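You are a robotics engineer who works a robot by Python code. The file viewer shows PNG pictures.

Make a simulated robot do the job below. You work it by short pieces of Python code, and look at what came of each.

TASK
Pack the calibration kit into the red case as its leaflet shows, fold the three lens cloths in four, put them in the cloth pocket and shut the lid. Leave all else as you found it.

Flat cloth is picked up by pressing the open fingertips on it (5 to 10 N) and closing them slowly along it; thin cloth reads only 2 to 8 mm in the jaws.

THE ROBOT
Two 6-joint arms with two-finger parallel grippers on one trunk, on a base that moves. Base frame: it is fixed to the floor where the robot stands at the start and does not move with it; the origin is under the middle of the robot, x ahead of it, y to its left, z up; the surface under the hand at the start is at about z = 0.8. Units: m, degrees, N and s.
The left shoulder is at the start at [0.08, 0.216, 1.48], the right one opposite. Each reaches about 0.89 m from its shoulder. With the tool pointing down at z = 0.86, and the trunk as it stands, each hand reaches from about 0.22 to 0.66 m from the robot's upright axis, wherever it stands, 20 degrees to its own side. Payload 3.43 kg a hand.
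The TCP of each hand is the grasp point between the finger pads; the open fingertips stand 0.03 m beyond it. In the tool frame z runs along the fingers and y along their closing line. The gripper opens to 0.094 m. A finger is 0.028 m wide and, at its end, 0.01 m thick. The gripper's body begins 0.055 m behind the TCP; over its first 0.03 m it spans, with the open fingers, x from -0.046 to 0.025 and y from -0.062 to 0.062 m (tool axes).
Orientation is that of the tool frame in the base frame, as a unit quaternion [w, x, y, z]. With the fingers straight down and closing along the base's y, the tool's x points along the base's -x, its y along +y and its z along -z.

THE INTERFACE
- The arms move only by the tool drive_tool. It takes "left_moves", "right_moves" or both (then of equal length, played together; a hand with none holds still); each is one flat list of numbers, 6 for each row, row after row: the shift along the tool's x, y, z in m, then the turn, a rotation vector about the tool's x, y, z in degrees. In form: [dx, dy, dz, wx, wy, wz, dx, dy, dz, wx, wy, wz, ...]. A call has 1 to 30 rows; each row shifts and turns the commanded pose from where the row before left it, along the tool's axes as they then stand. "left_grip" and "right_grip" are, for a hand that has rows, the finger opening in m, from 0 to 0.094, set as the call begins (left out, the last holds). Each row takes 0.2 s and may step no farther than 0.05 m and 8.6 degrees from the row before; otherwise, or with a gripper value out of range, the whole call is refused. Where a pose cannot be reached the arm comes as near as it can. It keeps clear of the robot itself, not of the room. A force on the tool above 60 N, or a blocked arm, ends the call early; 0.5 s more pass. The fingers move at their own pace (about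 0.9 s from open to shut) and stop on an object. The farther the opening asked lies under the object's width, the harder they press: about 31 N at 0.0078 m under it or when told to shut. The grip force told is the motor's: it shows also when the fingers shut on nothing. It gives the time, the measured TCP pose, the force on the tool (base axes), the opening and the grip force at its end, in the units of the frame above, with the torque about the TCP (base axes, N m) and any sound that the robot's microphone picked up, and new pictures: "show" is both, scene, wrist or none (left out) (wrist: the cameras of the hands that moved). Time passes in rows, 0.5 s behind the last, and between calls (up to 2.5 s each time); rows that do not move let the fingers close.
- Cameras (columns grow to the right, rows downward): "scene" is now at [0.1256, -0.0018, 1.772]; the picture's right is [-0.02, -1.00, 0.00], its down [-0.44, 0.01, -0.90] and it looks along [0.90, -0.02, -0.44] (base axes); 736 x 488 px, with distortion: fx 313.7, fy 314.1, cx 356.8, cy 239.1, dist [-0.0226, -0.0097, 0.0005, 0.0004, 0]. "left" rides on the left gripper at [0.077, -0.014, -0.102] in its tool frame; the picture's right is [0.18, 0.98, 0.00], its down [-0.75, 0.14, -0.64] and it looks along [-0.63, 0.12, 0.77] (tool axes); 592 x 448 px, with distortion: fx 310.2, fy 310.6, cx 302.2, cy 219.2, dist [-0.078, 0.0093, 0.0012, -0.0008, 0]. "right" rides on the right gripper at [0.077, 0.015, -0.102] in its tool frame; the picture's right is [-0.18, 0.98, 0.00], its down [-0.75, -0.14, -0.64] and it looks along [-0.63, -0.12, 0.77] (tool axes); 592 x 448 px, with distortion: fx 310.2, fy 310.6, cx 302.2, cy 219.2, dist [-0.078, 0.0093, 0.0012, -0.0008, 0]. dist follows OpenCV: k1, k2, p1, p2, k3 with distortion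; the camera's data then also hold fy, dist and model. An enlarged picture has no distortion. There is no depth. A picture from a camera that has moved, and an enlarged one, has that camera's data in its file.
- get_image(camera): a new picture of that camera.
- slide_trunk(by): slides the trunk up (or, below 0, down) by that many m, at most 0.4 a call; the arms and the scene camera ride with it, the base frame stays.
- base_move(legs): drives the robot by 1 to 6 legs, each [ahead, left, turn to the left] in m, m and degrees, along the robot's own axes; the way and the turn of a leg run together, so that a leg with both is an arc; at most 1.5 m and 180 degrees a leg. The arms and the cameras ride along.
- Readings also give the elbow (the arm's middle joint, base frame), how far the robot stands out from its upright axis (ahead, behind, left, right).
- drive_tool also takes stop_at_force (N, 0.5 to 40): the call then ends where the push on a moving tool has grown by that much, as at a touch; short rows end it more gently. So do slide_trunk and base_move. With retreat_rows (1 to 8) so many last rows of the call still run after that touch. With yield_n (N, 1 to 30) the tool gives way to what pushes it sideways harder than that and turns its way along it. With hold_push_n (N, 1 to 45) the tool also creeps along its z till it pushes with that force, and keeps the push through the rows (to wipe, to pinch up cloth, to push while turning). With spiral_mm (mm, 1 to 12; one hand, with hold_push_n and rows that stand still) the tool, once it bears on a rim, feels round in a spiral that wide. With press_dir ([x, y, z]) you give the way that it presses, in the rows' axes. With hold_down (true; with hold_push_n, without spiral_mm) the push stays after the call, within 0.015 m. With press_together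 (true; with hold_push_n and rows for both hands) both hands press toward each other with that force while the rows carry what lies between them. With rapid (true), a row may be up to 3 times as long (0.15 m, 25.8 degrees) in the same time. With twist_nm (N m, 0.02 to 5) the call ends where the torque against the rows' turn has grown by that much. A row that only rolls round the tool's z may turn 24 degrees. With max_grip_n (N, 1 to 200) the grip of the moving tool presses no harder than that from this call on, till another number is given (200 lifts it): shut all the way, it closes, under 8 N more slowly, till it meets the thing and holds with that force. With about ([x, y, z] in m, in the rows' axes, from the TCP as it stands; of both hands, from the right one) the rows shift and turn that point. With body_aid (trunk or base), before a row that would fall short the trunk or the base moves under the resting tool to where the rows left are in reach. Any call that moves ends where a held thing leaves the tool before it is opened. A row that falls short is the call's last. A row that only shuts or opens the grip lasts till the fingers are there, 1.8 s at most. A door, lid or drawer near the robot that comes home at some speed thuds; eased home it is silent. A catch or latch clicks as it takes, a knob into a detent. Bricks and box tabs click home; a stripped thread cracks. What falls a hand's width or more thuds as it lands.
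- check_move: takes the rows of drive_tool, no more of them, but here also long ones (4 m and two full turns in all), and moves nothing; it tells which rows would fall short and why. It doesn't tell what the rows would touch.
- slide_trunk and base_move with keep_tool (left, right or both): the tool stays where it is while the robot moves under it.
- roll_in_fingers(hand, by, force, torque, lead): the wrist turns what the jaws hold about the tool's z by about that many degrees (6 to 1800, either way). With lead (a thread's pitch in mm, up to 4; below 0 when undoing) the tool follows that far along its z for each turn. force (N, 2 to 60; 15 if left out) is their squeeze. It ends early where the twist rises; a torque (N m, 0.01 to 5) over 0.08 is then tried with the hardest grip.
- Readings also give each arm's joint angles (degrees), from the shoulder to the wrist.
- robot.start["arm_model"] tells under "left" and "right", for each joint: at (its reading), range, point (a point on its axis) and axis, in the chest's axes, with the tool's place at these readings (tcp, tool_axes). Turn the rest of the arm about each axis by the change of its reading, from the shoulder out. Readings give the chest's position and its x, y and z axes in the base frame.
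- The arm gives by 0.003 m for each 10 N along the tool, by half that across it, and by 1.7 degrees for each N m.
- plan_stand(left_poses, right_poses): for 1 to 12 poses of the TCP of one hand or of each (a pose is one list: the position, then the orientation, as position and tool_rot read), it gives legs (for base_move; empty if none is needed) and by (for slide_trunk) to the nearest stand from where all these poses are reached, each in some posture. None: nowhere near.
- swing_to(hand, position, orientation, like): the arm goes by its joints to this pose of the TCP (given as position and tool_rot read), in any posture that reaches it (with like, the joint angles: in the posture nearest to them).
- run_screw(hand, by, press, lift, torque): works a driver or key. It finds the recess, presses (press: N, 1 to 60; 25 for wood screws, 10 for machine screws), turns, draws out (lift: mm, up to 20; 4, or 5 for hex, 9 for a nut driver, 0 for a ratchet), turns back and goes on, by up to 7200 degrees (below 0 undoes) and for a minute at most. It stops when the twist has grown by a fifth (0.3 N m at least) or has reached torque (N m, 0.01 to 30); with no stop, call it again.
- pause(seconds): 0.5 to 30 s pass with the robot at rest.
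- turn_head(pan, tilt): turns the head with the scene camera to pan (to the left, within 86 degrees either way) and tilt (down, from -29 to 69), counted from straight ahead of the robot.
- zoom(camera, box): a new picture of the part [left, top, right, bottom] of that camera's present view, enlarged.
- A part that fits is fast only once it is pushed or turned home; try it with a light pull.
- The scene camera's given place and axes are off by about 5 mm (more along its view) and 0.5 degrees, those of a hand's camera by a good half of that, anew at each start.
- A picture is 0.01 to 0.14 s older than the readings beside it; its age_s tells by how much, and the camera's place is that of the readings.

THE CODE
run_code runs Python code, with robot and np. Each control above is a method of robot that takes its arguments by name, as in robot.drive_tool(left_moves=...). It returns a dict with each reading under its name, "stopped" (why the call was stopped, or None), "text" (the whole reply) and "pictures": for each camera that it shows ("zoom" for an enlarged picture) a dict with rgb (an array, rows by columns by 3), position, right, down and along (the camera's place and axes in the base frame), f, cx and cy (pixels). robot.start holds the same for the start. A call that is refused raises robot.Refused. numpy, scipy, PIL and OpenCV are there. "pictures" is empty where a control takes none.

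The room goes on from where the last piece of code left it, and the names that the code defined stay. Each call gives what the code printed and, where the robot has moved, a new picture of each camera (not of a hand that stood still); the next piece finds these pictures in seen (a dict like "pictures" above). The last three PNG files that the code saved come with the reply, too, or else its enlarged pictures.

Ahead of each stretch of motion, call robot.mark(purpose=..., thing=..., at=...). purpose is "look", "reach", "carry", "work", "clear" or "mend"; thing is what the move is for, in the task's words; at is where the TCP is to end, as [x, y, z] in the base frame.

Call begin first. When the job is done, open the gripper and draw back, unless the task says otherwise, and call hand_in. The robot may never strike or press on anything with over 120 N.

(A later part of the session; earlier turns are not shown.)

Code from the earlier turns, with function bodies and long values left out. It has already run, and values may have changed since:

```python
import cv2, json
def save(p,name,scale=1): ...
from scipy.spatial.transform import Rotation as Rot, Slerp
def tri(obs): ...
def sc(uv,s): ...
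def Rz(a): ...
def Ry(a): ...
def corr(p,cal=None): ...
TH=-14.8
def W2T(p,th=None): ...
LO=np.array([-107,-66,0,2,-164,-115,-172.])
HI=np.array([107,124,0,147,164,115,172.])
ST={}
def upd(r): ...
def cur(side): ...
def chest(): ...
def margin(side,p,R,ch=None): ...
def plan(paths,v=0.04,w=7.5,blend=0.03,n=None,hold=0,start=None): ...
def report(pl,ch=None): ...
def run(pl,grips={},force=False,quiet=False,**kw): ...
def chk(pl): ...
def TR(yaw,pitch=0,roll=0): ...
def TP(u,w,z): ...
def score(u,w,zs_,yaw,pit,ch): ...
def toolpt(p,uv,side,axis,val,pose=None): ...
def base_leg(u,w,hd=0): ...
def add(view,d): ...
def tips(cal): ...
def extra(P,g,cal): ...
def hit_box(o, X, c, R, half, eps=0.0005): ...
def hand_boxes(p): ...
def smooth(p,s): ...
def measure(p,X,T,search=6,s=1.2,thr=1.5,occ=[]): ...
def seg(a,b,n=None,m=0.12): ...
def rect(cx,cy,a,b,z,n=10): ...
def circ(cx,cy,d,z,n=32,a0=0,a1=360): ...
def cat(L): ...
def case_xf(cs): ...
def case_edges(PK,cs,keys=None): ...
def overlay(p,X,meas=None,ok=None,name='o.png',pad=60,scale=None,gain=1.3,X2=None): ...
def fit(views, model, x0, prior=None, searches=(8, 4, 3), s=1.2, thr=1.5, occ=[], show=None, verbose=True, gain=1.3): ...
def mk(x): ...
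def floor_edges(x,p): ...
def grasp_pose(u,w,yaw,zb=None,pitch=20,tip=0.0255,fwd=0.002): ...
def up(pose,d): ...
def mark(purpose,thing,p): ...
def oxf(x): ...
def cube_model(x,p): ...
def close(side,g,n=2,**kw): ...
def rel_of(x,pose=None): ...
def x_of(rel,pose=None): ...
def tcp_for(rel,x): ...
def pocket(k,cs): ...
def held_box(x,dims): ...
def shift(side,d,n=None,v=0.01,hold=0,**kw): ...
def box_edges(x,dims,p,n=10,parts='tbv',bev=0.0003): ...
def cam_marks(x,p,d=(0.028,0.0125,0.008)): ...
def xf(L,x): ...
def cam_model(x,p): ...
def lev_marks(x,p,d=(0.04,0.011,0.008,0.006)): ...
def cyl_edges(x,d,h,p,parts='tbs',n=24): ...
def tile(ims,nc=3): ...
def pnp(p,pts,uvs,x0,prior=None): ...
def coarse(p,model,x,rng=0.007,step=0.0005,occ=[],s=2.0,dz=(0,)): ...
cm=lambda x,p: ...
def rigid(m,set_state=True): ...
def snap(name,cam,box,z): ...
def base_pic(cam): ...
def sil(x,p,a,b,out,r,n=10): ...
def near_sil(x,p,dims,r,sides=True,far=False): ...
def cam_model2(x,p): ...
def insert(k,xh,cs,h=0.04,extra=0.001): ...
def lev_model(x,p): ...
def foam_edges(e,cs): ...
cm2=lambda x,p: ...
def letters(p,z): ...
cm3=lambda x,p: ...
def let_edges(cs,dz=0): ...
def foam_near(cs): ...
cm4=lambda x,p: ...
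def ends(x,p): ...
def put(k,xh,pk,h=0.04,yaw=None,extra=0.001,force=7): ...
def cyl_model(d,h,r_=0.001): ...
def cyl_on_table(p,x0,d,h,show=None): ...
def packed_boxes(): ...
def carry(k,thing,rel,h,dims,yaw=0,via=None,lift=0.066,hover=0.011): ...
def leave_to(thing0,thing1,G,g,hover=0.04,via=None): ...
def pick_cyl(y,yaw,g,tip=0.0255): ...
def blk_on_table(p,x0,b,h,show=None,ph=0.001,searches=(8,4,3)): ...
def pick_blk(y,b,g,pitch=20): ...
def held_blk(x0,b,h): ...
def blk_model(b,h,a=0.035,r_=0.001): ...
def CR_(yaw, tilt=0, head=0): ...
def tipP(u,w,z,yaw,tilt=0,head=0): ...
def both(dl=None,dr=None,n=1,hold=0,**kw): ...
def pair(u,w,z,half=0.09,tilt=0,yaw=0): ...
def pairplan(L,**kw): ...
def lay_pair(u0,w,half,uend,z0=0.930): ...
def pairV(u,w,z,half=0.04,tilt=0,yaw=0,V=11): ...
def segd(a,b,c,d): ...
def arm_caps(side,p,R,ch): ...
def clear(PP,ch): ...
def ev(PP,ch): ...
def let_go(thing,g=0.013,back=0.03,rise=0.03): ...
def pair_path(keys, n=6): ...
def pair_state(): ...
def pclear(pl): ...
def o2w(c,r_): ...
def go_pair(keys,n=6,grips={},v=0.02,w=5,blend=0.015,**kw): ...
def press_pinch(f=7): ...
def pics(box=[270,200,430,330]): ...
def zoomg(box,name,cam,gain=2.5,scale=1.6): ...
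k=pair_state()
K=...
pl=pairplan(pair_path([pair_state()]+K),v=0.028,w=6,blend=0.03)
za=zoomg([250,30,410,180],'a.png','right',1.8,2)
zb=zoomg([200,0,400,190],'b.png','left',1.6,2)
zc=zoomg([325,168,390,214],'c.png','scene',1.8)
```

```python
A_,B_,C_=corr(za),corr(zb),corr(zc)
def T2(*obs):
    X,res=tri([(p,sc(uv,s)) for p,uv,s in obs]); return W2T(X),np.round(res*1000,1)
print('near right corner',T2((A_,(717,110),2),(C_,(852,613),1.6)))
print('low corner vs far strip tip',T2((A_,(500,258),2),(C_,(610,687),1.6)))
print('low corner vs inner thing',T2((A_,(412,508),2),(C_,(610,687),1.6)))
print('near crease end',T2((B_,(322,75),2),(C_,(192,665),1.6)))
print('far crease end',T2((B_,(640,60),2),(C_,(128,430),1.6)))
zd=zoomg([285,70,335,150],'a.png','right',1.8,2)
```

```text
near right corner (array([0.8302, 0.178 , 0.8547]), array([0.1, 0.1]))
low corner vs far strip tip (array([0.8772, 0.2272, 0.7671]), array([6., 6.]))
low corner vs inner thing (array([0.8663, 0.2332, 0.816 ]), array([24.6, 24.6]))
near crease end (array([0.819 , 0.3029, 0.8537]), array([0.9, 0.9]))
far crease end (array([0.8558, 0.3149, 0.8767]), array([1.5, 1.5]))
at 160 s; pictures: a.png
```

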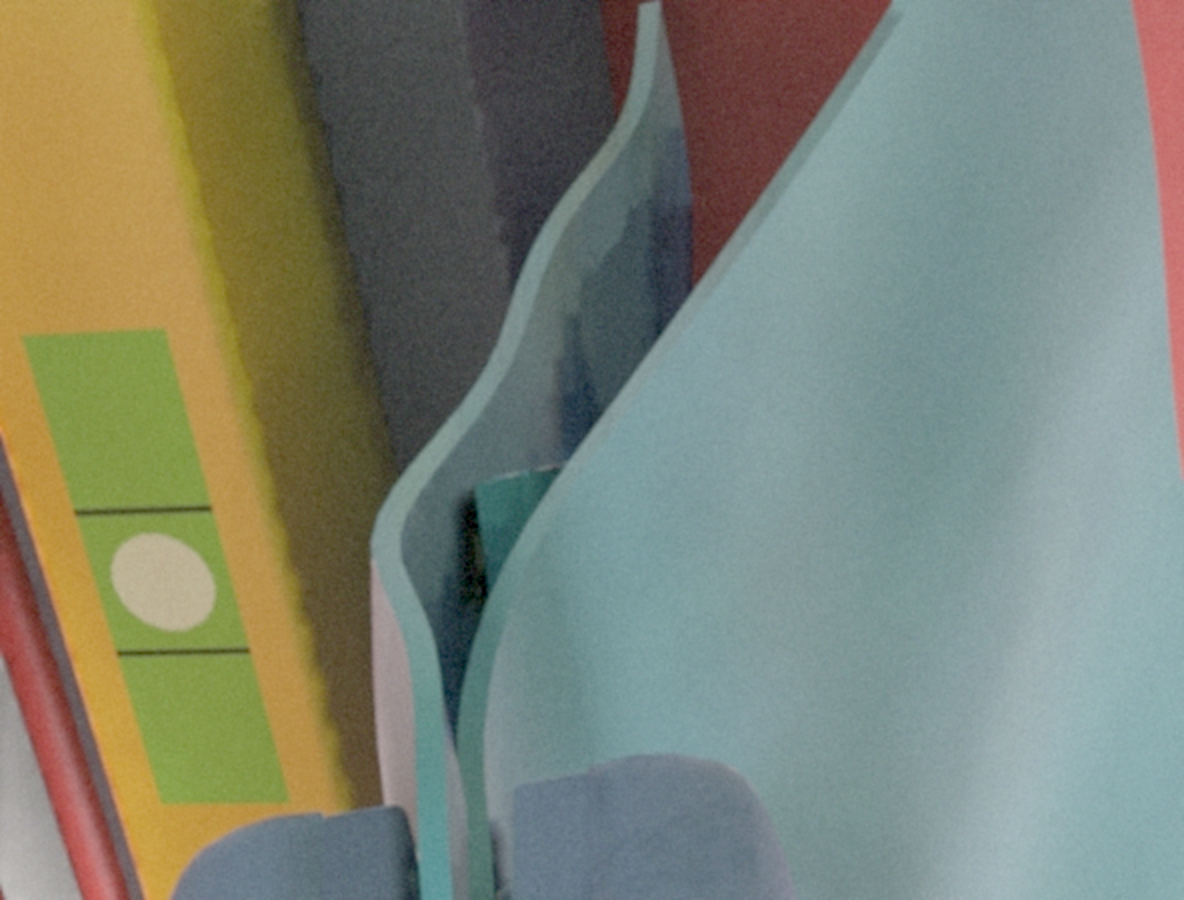

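```python
def swing_right(PP,phi,axis_yaw=0,tilt=0):
    (a,Ra),(b,Rb)=PP
    piv=a+Ra@np.array([-0.014,0,0.02])
    ax=Rz(TH+axis_yaw)@Ry(-tilt)@np.array([1.,0,0])
    Q=Rot.from_rotvec(ax*np.radians(phi)).as_matrix()
    return [(a,Ra),(piv+Q@(b-piv),Q@Rb)]
k0=np.array(pair_state());k1=np.array([0.76,0.231,1.005,0.0375,12,0,9])
L=[swing_right(pairV(*(k0+(k1-k0)*t)),35*t,0,k0[4]+(k1[4]-k0[4])*t) for t in np.linspace(0.125,1,8)]
print(W2T(L[-1][1][0]),W2T(L[-1][1][1][:,2]))
pl=pairplan(L,v=0.02,w=5,blend=0.01);report(pl);pclear(pl);chk(pl)
mark('mend','teal lens cloth',L[-1][1][0])
r=run(pl)
za=zoomg([220,20,420,190],'a.png','right',1.8,2);zb=zoomg([200,0,400,190],'b.png','left',1.6,2);zc=zoomg([315,165,405,235],'c.png','scene',1.8);
```

```text
[0.7625 0.1909 0.993 ] [ 0.1496  0.6947 -0.7036]
left 9 rows; min margin 14.2 at 8 [ -16.   24.    0.   91.    5. -101.  -73.] max stretch 0.602 end [ -16.   24.    0.   91.    5. -101.  -73.]
right 9 rows; min margin 30.3 at 8 [ -5.  21.   0.  78.  43. -85. -89.] max stretch 0.608 end [ -5.  21.   0.  78.  43. -85. -89.]
arm clearance 0.038 wr-wr row 0
every row is in reach
left 9 rows; min margin 14.2 at 8 [ -16.   24.    0.   91.    5. -101.  -73.] max stretch 0.602 end [ -16.   24.    0.   91.    5. -101.  -73.]
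right 9 rows; min margin 30.3 at 8 [ -5.  21.   0.  78.  43. -85. -89.] max stretch 0.608 end [ -5.  21.   0.  78.  43. -85. -89.]
t 162.0 stopped: None
left T [0.7538 0.2732 1.0325] yaw -90.3 pitch 8.7 roll 12.3 F [1.8, -1.0, -0.3] Tq [0.16, 0.3, -0.06] w 0.0031 gf 30.7 q [-16.4, 23.3, 0.0, 91.4, 5.3, -100.4, -73.2]
right T [0.7621 0.1914 0.9925] yaw 89.9 pitch 42.8 roll -11.9 F [0.3, 0.0, -0.5] Tq [0.2, 0.11, 0.09] w 0.0031 gf 4.4 q [-4.6, 21.0, 0.0, 78.0, 43.0, -84.6, -88.6]
base [0.2221, 0.1743, -14.9] chest [0.2213, 0.1751, 1.4494] out [0.64, 0.38, 0.35, 0.35]
  > left joints allow a turn about the tool's z of: [90.0, -240.0]
  > right joints allow a turn about the tool's z of: [260.0, -80.0]
at 162 s; pictures: scene, right, left, a.png, b.png, c.png
```

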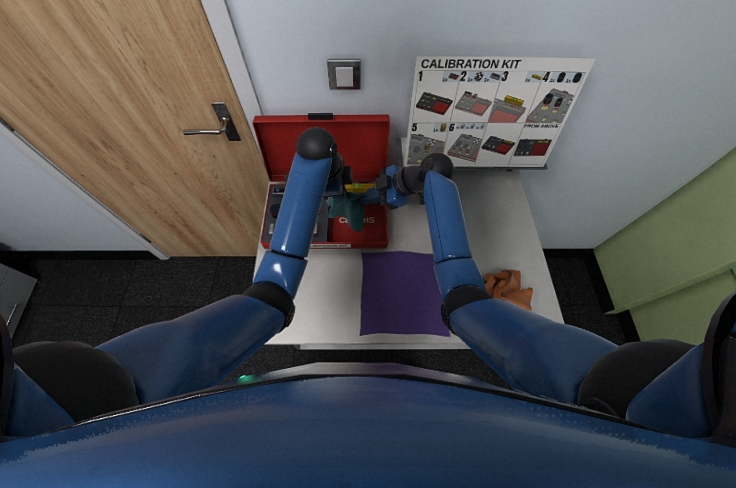

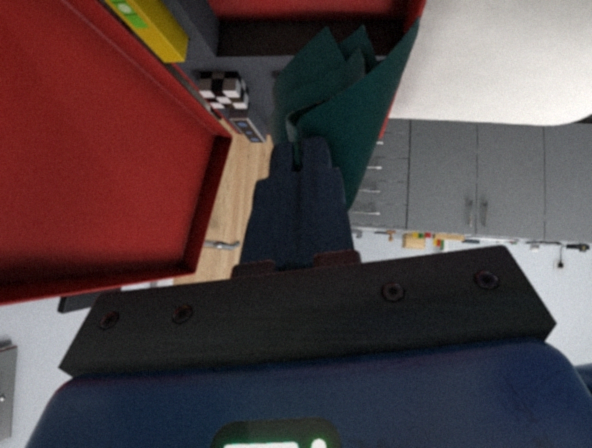

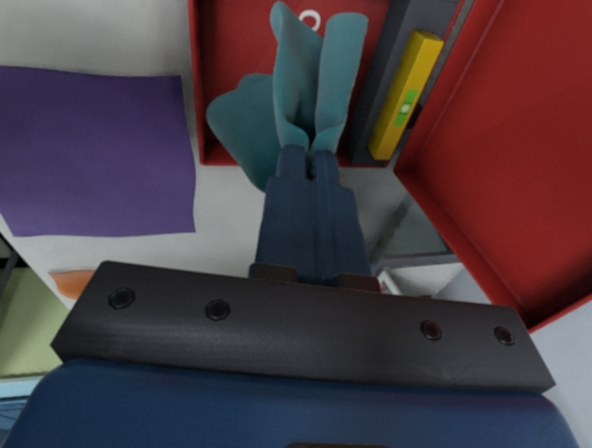

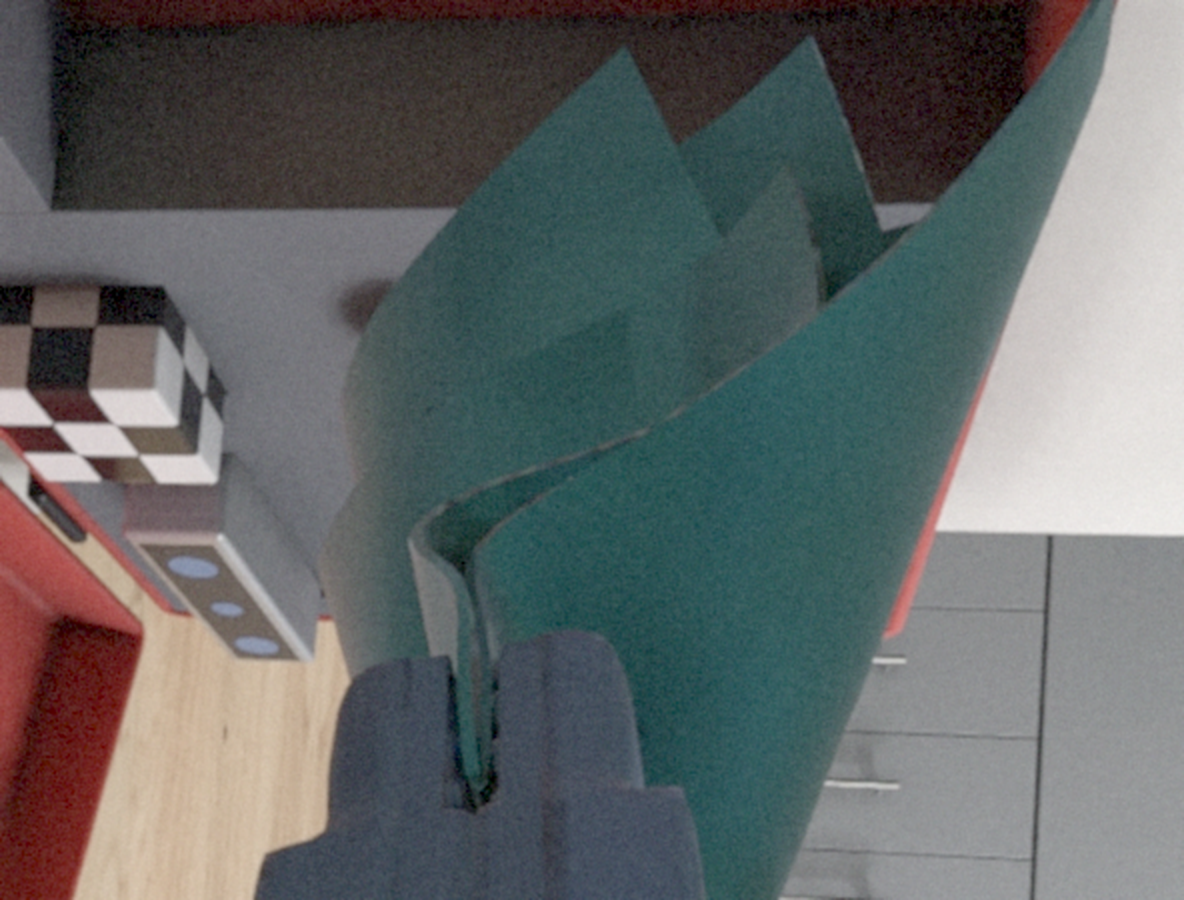

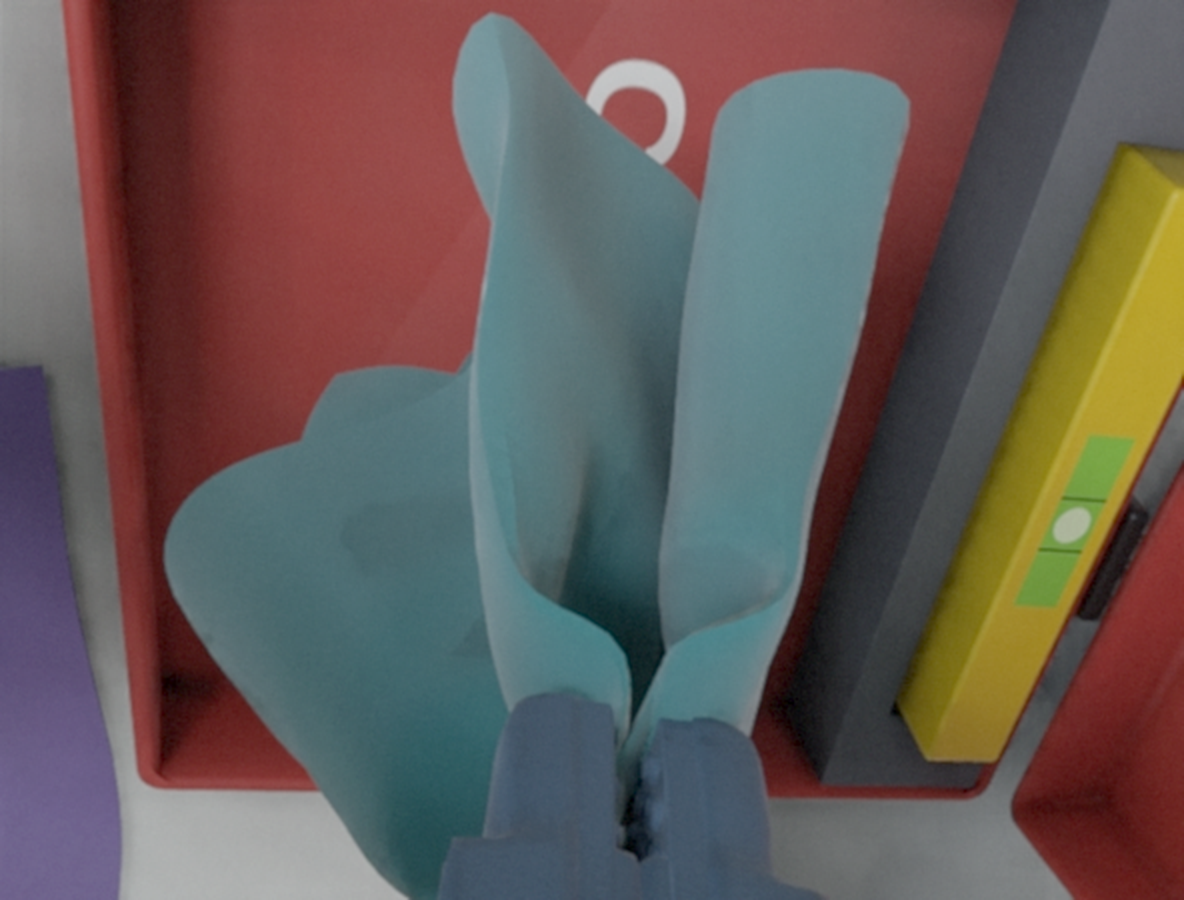

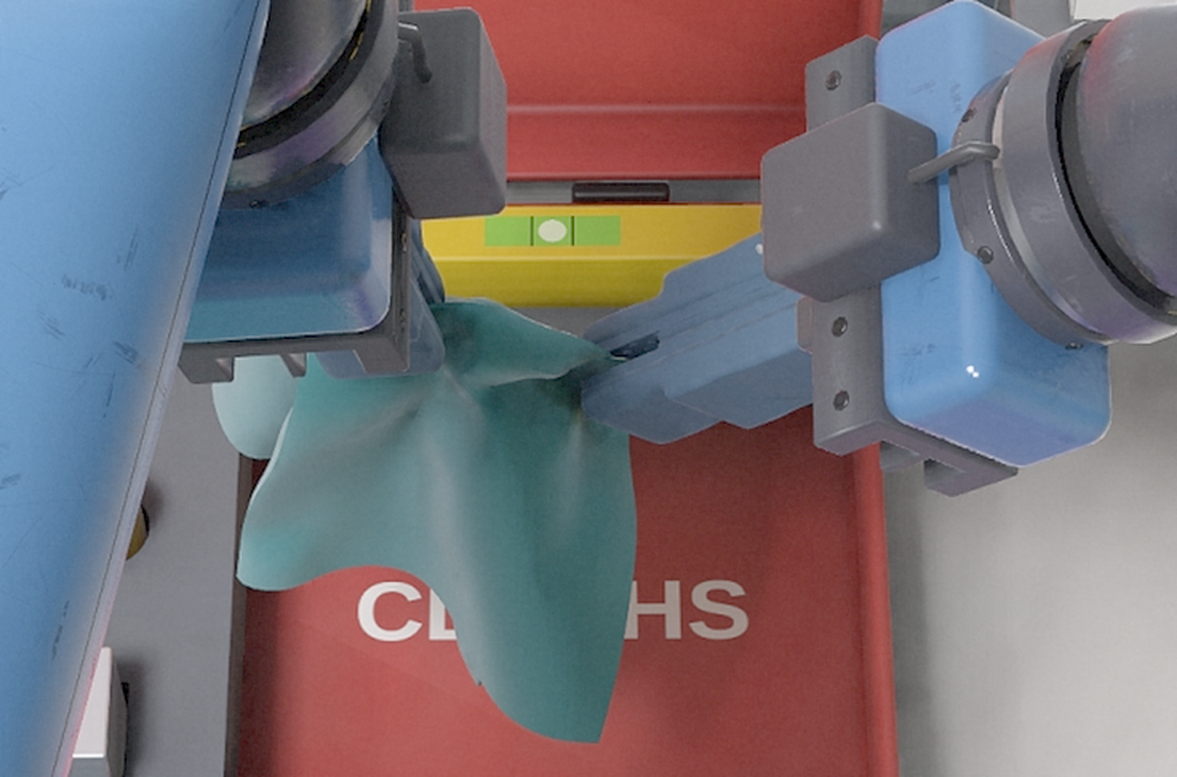

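```python
def enh(cam,box,name,scale=2,n=4,clip=4):
    acc=0
    p=robot.zoom(camera=cam,box=box)['pictures']['zoom']
    im=cv2.GaussianBlur(p['rgb'].astype(np.float32),(0,0),1.2)
    im=(255*(im/255)**0.6).astype(np.uint8)
    lab=cv2.cvtColor(im,cv2.COLOR_RGB2LAB);lab[...,0]=cv2.createCLAHE(clip,(4,4)).apply(lab[...,0])
    save(cv2.cvtColor(lab,cv2.COLOR_LAB2RGB),name,scale)
    p['cam']=cam
    if cam!='scene': p['tcp']=cur(cam);rigid(p)
    return p
za=enh('right',[255,10,425,150],'a.png');zb=enh('right',[265,60,365,150],'b.png')
```

```text
at 162 s; pictures: a.png, b.png
```

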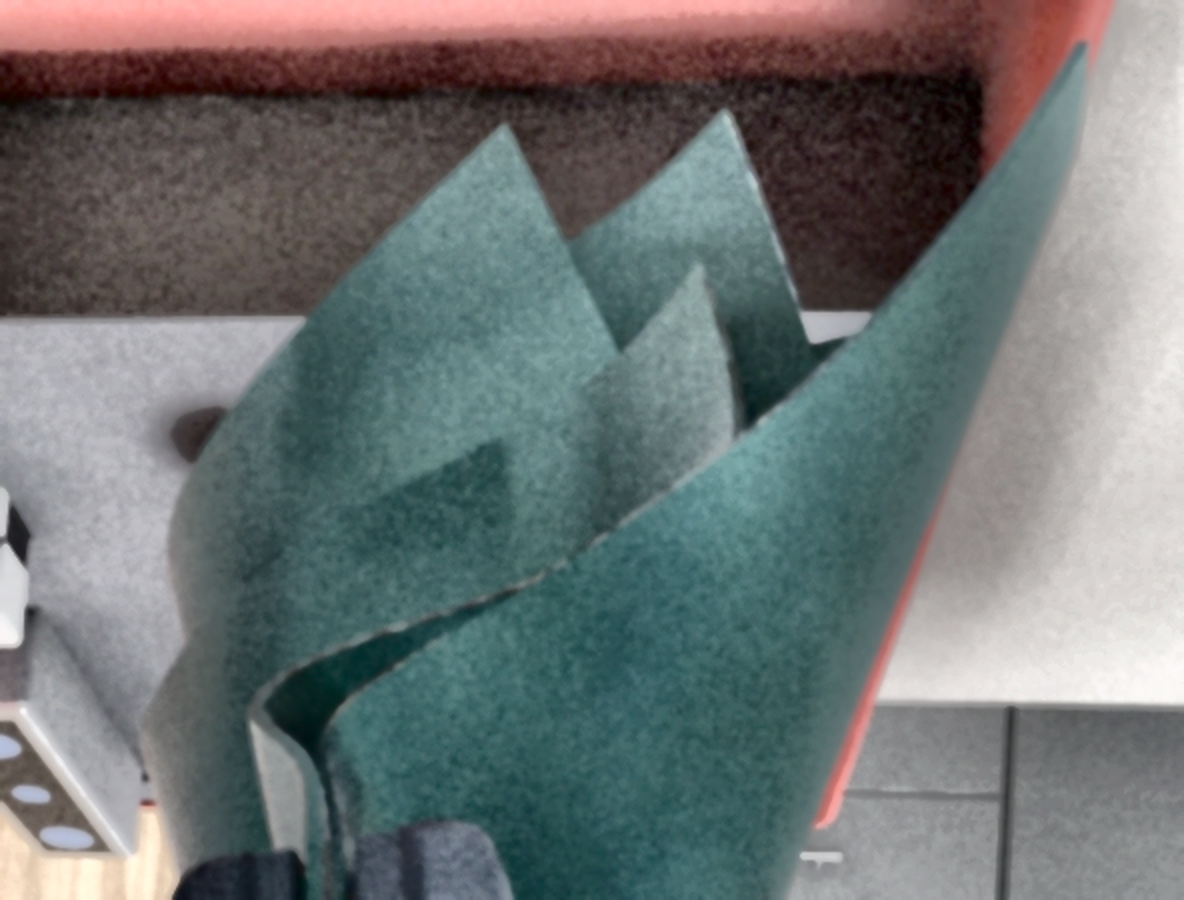

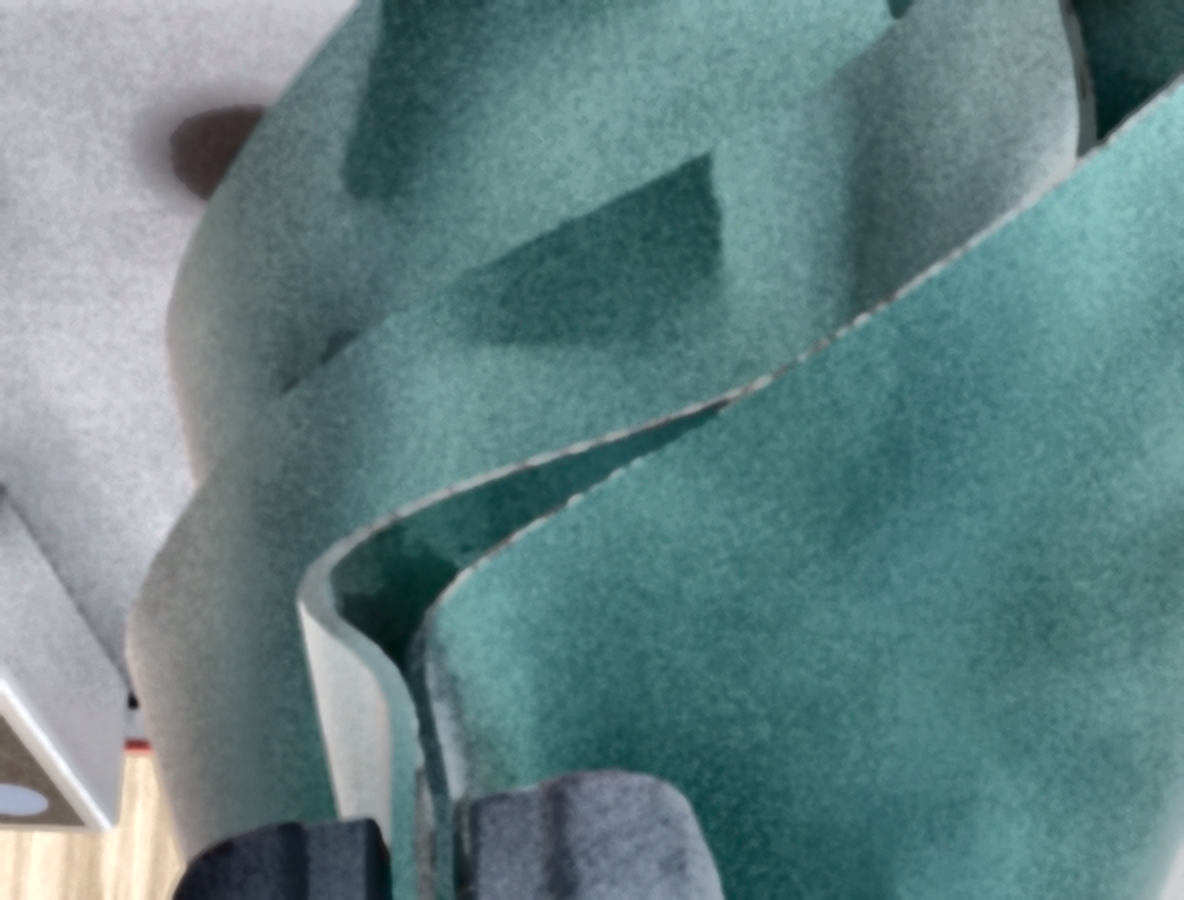

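```python
for cam,nm in (('scene','a.png'),('left','b.png'),('right','c.png')):
    p=robot.get_image(camera=cam)['pictures'][cam]
    save(p['rgb'],nm,2)
print(pair_state())
for s in('left','right'):
    p,R=cur(s);print(s,W2T(p),ST[s+'_gripper_width'])
print([k for k in ST.keys()])
```

```text
[np.float64(0.7633660200661816), np.float64(0.2403983879048422), np.float64(0.9874640986185894), np.float64(0.02833835889474673), np.float64(14.130349762233555), np.float64(6.559036496178805), np.float64(25.186381483367246)]
left [0.7538 0.2732 1.0325] 0.0031
right [0.7621 0.1914 0.9925] 0.0031
['stopped', 'clock', 'left_position', 'left_tool_rot', 'left_ft_force', 'left_ft_torque', 'left_gripper_width', 'left_gripper_force', 'left_joint angles', 'left_elbow', 'right_position', 'right_tool_rot', 'right_ft_force', 'right_ft_torque', 'right_gripper_width', 'right_gripper_force', 'right_joint angles', 'right_elbow', 'trunk travel left (down, up)', 'robot x, y, heading', 'stands out', 'chest position', 'chest axes', 'head pan, tilt', 'arm_model', "left joints allow a turn about the tool's z of", "right joints allow a turn about the tool's z of", 'left_mean force', 'right_mean force']
at 162 s; pictures: a.png, b.png, c.png
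```

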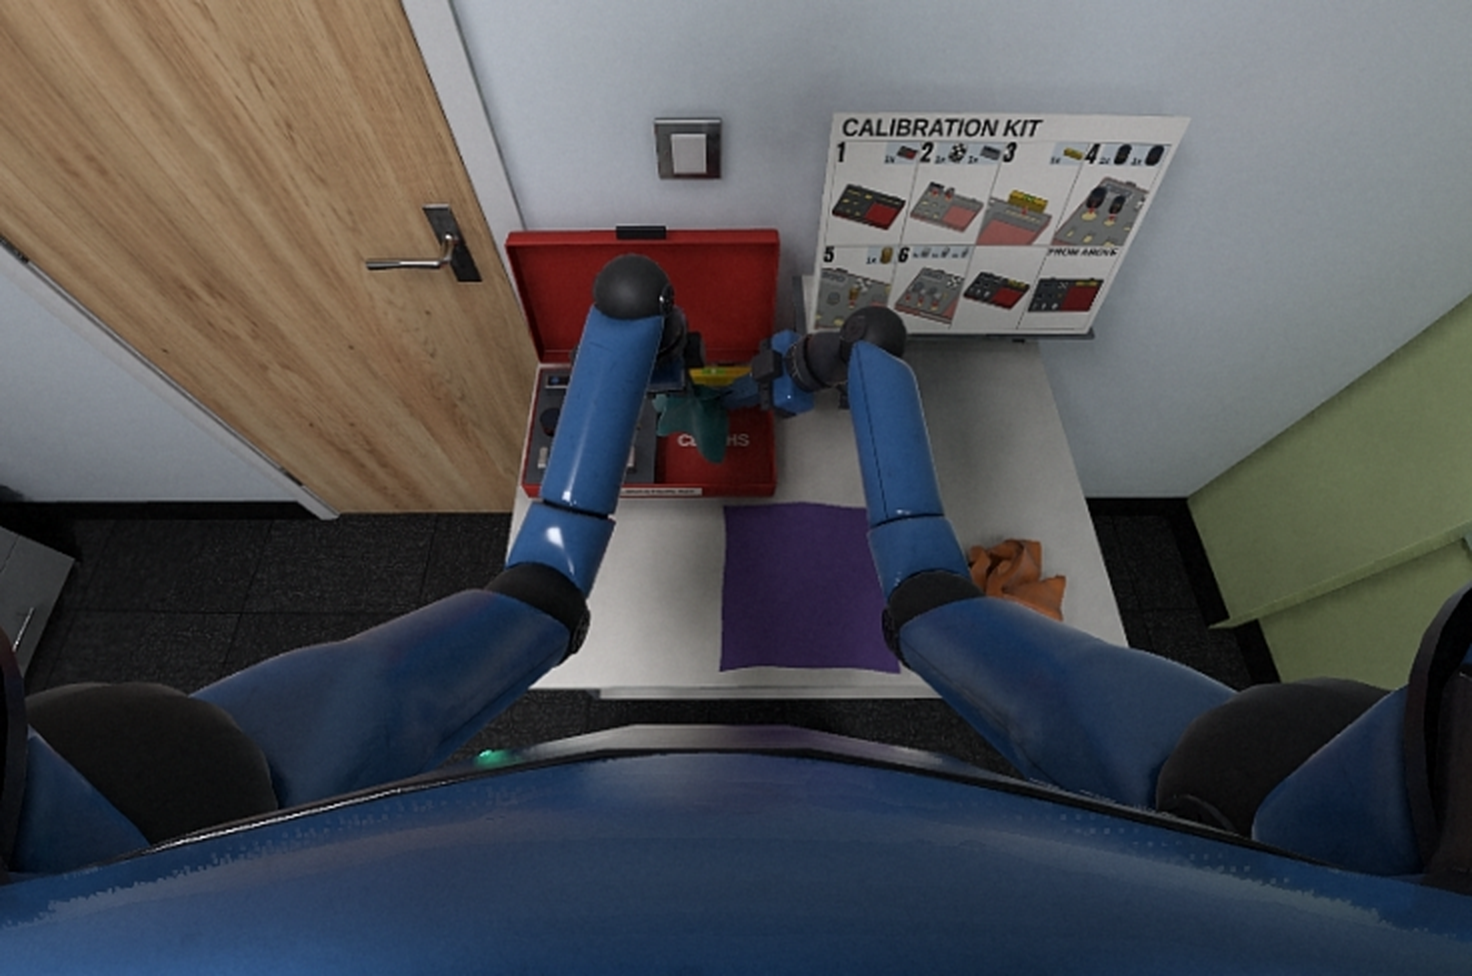

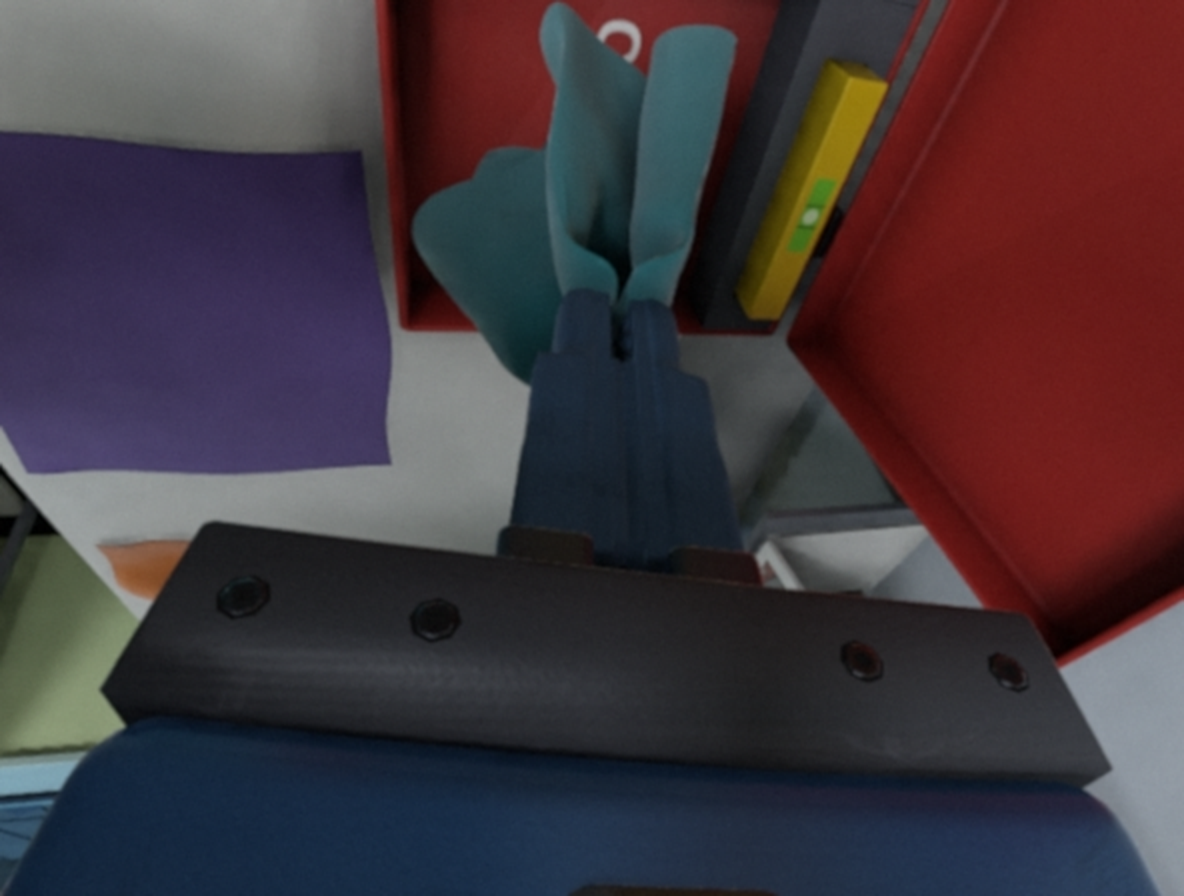

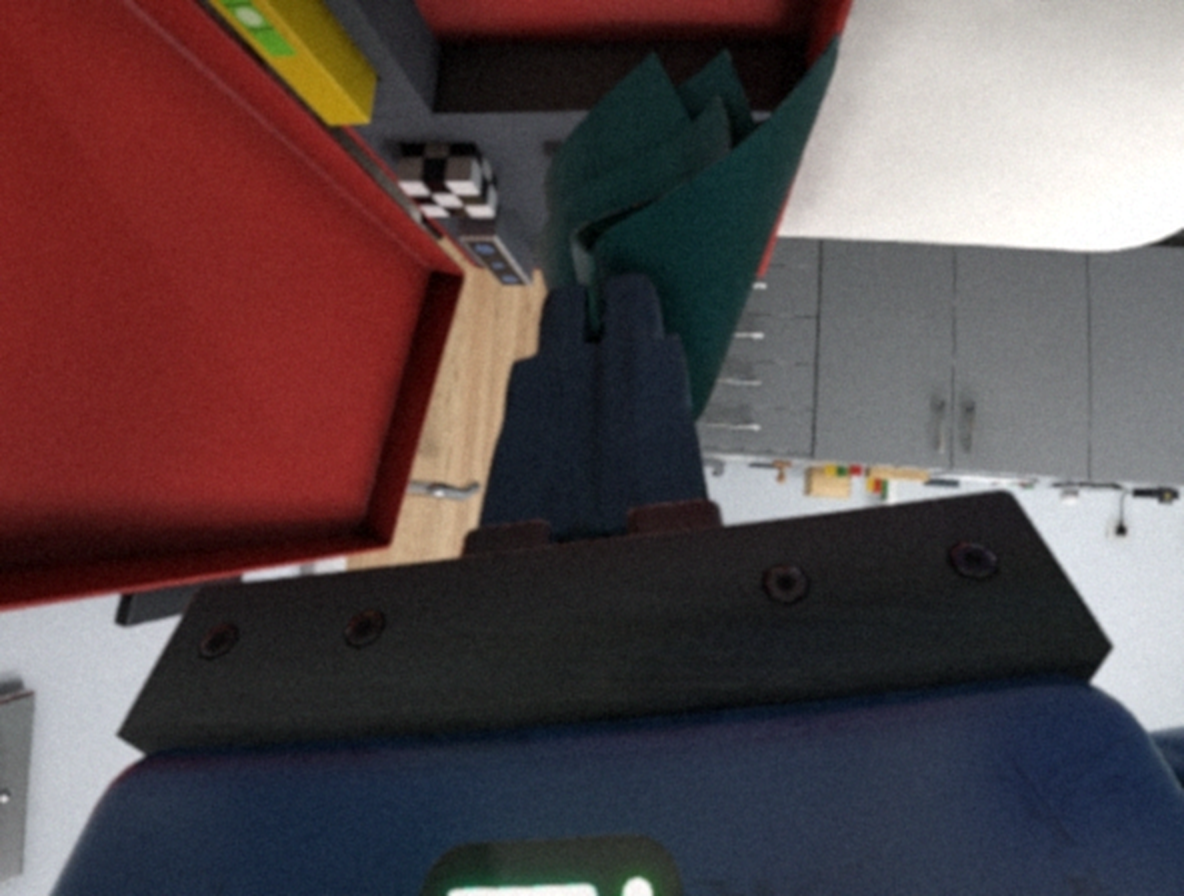

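```python
pr=enh('right',[240,0,440,200],'a.png')
pl_=enh('left',[190,0,390,200],'b.png')
ps=enh('scene',[310,170,400,260],'c.png')
print(pr['rgb'].shape,pl_['rgb'].shape,ps['rgb'].shape)
```

```text
(450, 592, 3) (450, 592, 3) (486, 736, 3)
at 162 s; pictures: a.png, b.png, c.png
```

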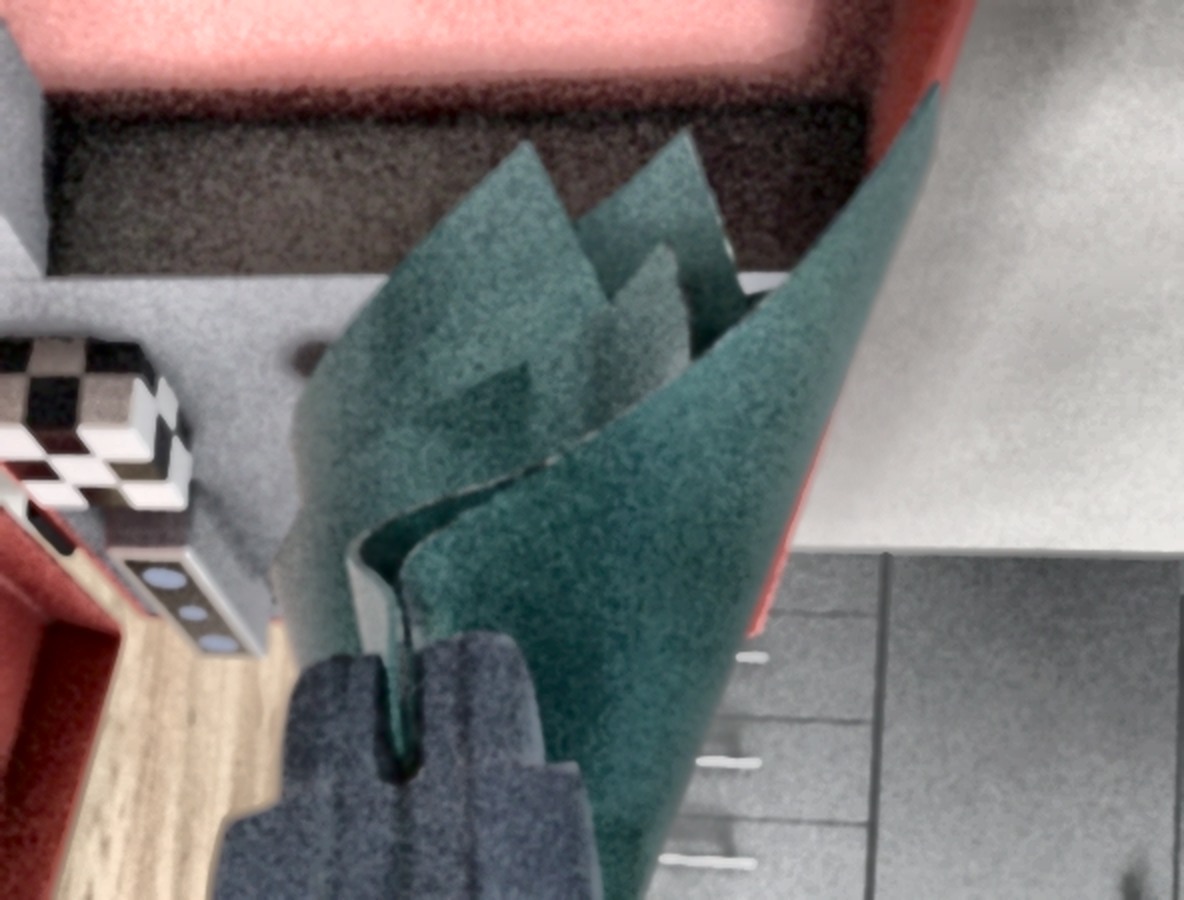

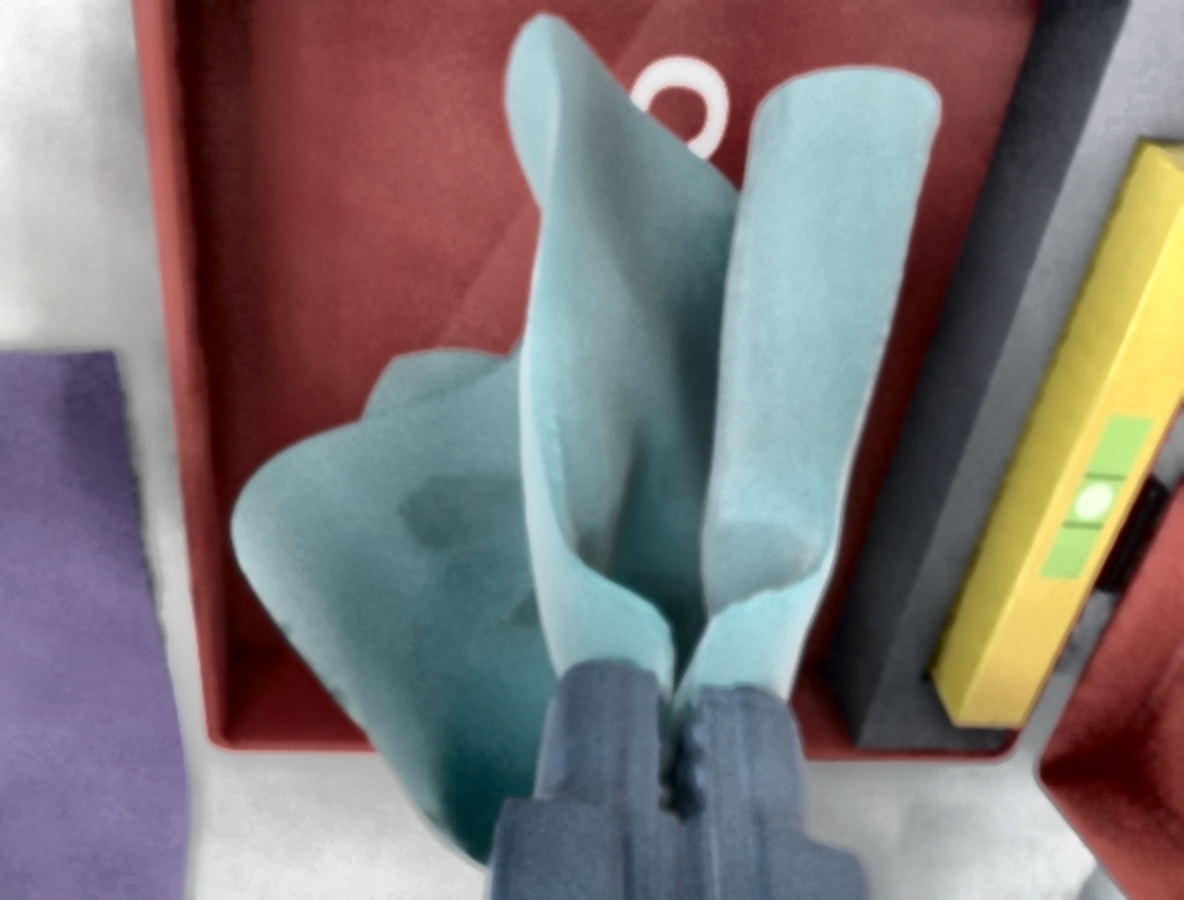

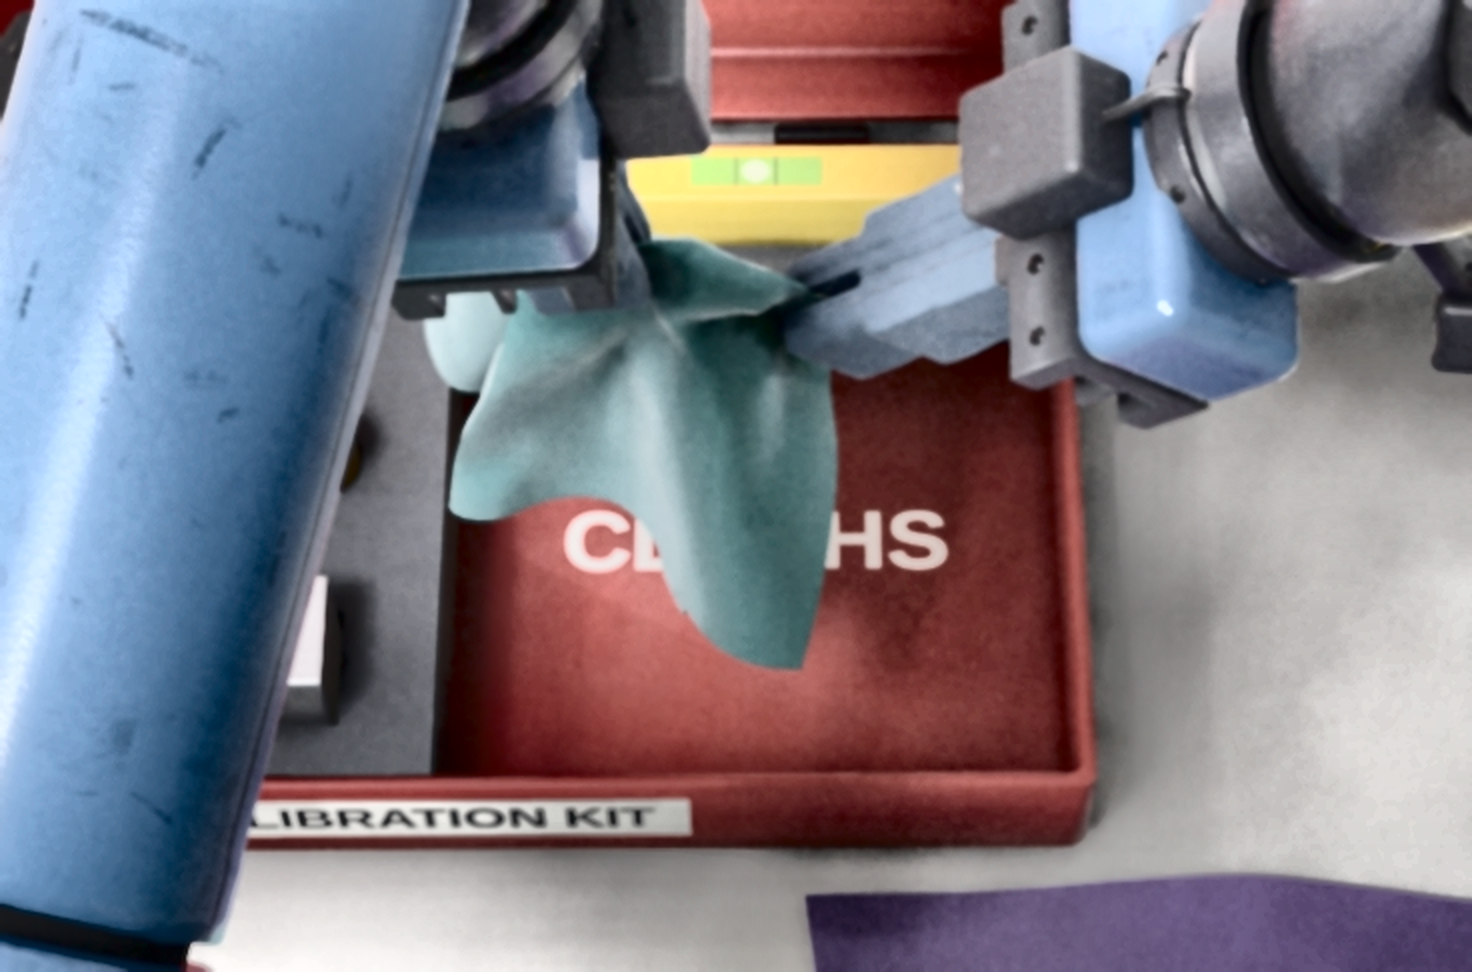

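```python
cr,cl,cs=corr(pr),corr(pl_),corr(ps)
print('near tube',T2((cl,(545,15),2),(cs,(452,512),2)))
print('far tube',T2((cl,(850,68),2),(cs,(425,330),2)))
print('K1',T2((cr,(937,82),2),(cs,(802,668),2)))
print('L tip',W2T(cur('left')[0]+0.03*cur('left')[1][:,2]),'R tip',W2T(cur('right')[0]+0.03*cur('right')[1][:,2]))
```

```text
near tube (array([0.7568, 0.3137, 0.8945]), array([0.5, 0.5]))
far tube (array([0.7911, 0.3203, 0.9297]), array([2.2, 2.2]))
K1 (array([0.7128, 0.2172, 0.8852]), array([0., 0.]))
L tip [0.7601 0.2687 1.0035] R tip [0.7666 0.2122 0.9714]
at 162 s; pictures: none, as the robot has not moved
```

```python
print(ST["left joints allow a turn about the tool's z of"],ST["right joints allow a turn about the tool's z of"],LO,HI)
def tipTR(u,w,z,yaw,pitch=0,roll=0):
    R=TR(yaw,pitch,roll); return TP(u,w,z)-0.03*R[:,2],R
ch=chest()
def mm(side,P):
    m,d,q=margin(side,*P,ch); return '%.0f/%.2f'%(m,d)
print('right holding')
for u,w,z in((0.58,0.25,1.18),(0.62,0.25,1.18),(0.62,0.2,1.15),(0.66,0.25,1.2)):
    print((u,w,z),[(yaw,p,mm('right',tipP(u,w,z,yaw,p,20))) for yaw in(90,0,-45,-90) for p in(10,30,50)])
print('left grabbing')
for u,w,z in((0.58,0.27,1.06),(0.62,0.27,1.06)):
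    print((u,w,z),[(yaw,p,mm('left',tipTR(u,w,z,yaw,p))) for yaw in(0,-30,-60,-90,-120) for p in(70,90,105)])
```

```text
[90.0, -240.0] [260.0, -80.0] [-107.  -66.    0.    2. -164. -115. -172.] [107. 124.   0. 147. 164. 115. 172.]
right holding
(0.58, 0.25, 1.18) [(90, 10, '-29/0.37'), (90, 30, '-12/0.30'), (90, 50, '0/0.27'), (0, 10, '-29/0.37'), (0, 30, '-12/0.30'), (0, 50, '0/0.27'), (-45, 10, '-29/0.37'), (-45, 30, '-12/0.30'), (-45, 50, '0/0.27'), (-90, 10, '-29/0.37'), (-90, 30, '-12/0.30'), (-90, 50, '0/0.27')]
(0.62, 0.25, 1.18) [(90, 10, '-26/0.40'), (90, 30, '-9/0.33'), (90, 50, '5/0.29'), (0, 10, '-26/0.40'), (0, 30, '-9/0.33'), (0, 50, '5/0.29'), (-45, 10, '-26/0.40'), (-45, 30, '-9/0.33'), (-45, 50, '5/0.29'), (-90, 10, '-26/0.40'), (-90, 30, '-9/0.33'), (-90, 50, '5/0.29')]
(0.62, 0.2, 1.15) [(90, 10, '-23/0.38'), (90, 30, '-4/0.32'), (90, 50, '3/0.28'), (0, 10, '-23/0.38'), (0, 30, '-4/0.32'), (0, 50, '3/0.28'), (-45, 10, '-23/0.38'), (-45, 30, '-4/0.32'), (-45, 50, '3/0.28'), (-90, 10, '-23/0.38'), (-90, 30, '-4/0.32'), (-90, 50, '3/0.28')]
(0.66, 0.25, 1.2) [(90, 10, '-24/0.44'), (90, 30, '-9/0.36'), (90, 50, '9/0.32'), (0, 10, '-24/0.44'), (0, 30, '-9/0.36'), (0, 50, '9/0.32'), (-45, 10, '-24/0.44'), (-45, 30, '-9/0.36'), (-45, 50, '9/0.32'), (-90, 10, '-24/0.44'), (-90, 30, '-9/0.36'), (-90, 50, '9/0.32')]
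left grabbing
(0.58, 0.27, 1.06) [(0, 70, '20/0.37'), (0, 90, '33/0.44'), (0, 105, '44/0.49'), (-30, 70, '15/0.34'), (-30, 90, '29/0.41'), (-30, 105, '-3/0.47'), (-60, 70, '22/0.38'), (-60, 90, '35/0.45'), (-60, 105, '44/0.50'), (-90, 70, '12/0.46'), (-90, 90, '14/0.52'), (-90, 105, '14/0.56'), (-120, 70, '-10/0.54'), (-120, 90, '-9/0.60'), (-120, 105, '-10/0.63')]
(0.62, 0.27, 1.06) [(0, 70, '22/0.38'), (0, 90, '36/0.45'), (0, 105, '47/0.50'), (-30, 70, '18/0.36'), (-30, 90, '32/0.43'), (-30, 105, '7/0.49'), (-60, 70, '27/0.40'), (-60, 90, '40/0.47'), (-60, 105, '46/0.52'), (-90, 70, '13/0.49'), (-90, 90, '15/0.54'), (-90, 105, '14/0.59'), (-120, 70, '-9/0.57'), (-120, 90, '-9/0.63'), (-120, 105, '-11/0.66')]
at 162 s; pictures: none, as the robot has not moved
```

```python
(pL,RL),(pR,RR)=cur('left'),cur('right')
L=[tipP(0.735,0.285,1.06,-90,25),tipP(0.60,0.36,1.135,-90,45)]
Rr=[(pR-0.04*RR[:,2],RR),tipTR(0.60,0.20,1.0,70,70),tipTR(0.585,0.235,0.965,65,90)]
pl=plan({'left':L,'right':Rr},v=0.03,w=6)
report(pl);pclear(pl);print(chk(pl))
for (a,Ra),(b,Rb) in zip(pl['left'],pl['right']):
    print(W2T(a+0.03*Ra[:,2]).round(3),W2T(b+0.03*Rb[:,2]).round(3),'cam',W2T(b+Rb@[0.125,0,-0.105]).round(3))
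```

```text
left 11 rows; min margin -3.1 at 10 [-24. -11.   0. 150. -17. -96. -75.] max stretch 0.515 end [-24. -11.   0. 150. -17. -96. -75.]
right 11 rows; min margin 25.2 at 1 [ -1.  17.   0.  87.  46. -90. -86.] max stretch 0.567 end [  -3.  -15.    0.   89.   98.  -63. -108.]
arm clearance 0.11 bo-bo row 0
left hand would fall short: row 10, 11 (row 10: joint 3 at its end (1 is at the shoulder); short by 0.008 m and 1.0 degrees; the last pose is in reach with the trunk moved by 0.05 m; with body_aid the robot looks for a place from which the rows are in reach)
None
[0.756 0.272 1.013] [0.764 0.201 0.983] cam [0.762 0.017 0.993]
[0.748 0.277 1.031] [0.745 0.188 0.998] cam [0.737 0.004 0.999]
[0.738 0.283 1.05 ] [0.716 0.189 0.999] cam [0.699 0.007 0.985]
[0.722 0.292 1.066] [0.687 0.192 0.999] cam [0.66  0.013 0.97 ]
[0.704 0.302 1.077] [0.659 0.195 1.   ] cam [0.621 0.02  0.956]
[0.685 0.313 1.088] [0.63  0.198 1.   ] cam [0.583 0.029 0.942]
[0.666 0.324 1.098] [0.607 0.202 0.997] cam [0.551 0.042 0.925]
[0.647 0.334 1.109] [0.596 0.211 0.99 ] cam [0.537 0.06  0.901]
[0.628 0.345 1.119] [0.591 0.221 0.98 ] cam [0.533 0.081 0.876]
[0.609 0.355 1.13 ] [0.587 0.231 0.97 ] cam [0.529 0.103 0.851]
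[0.6   0.36  1.135] [0.585 0.235 0.965] cam [0.528 0.113 0.84 ]
at 162 s; pictures: scene
```

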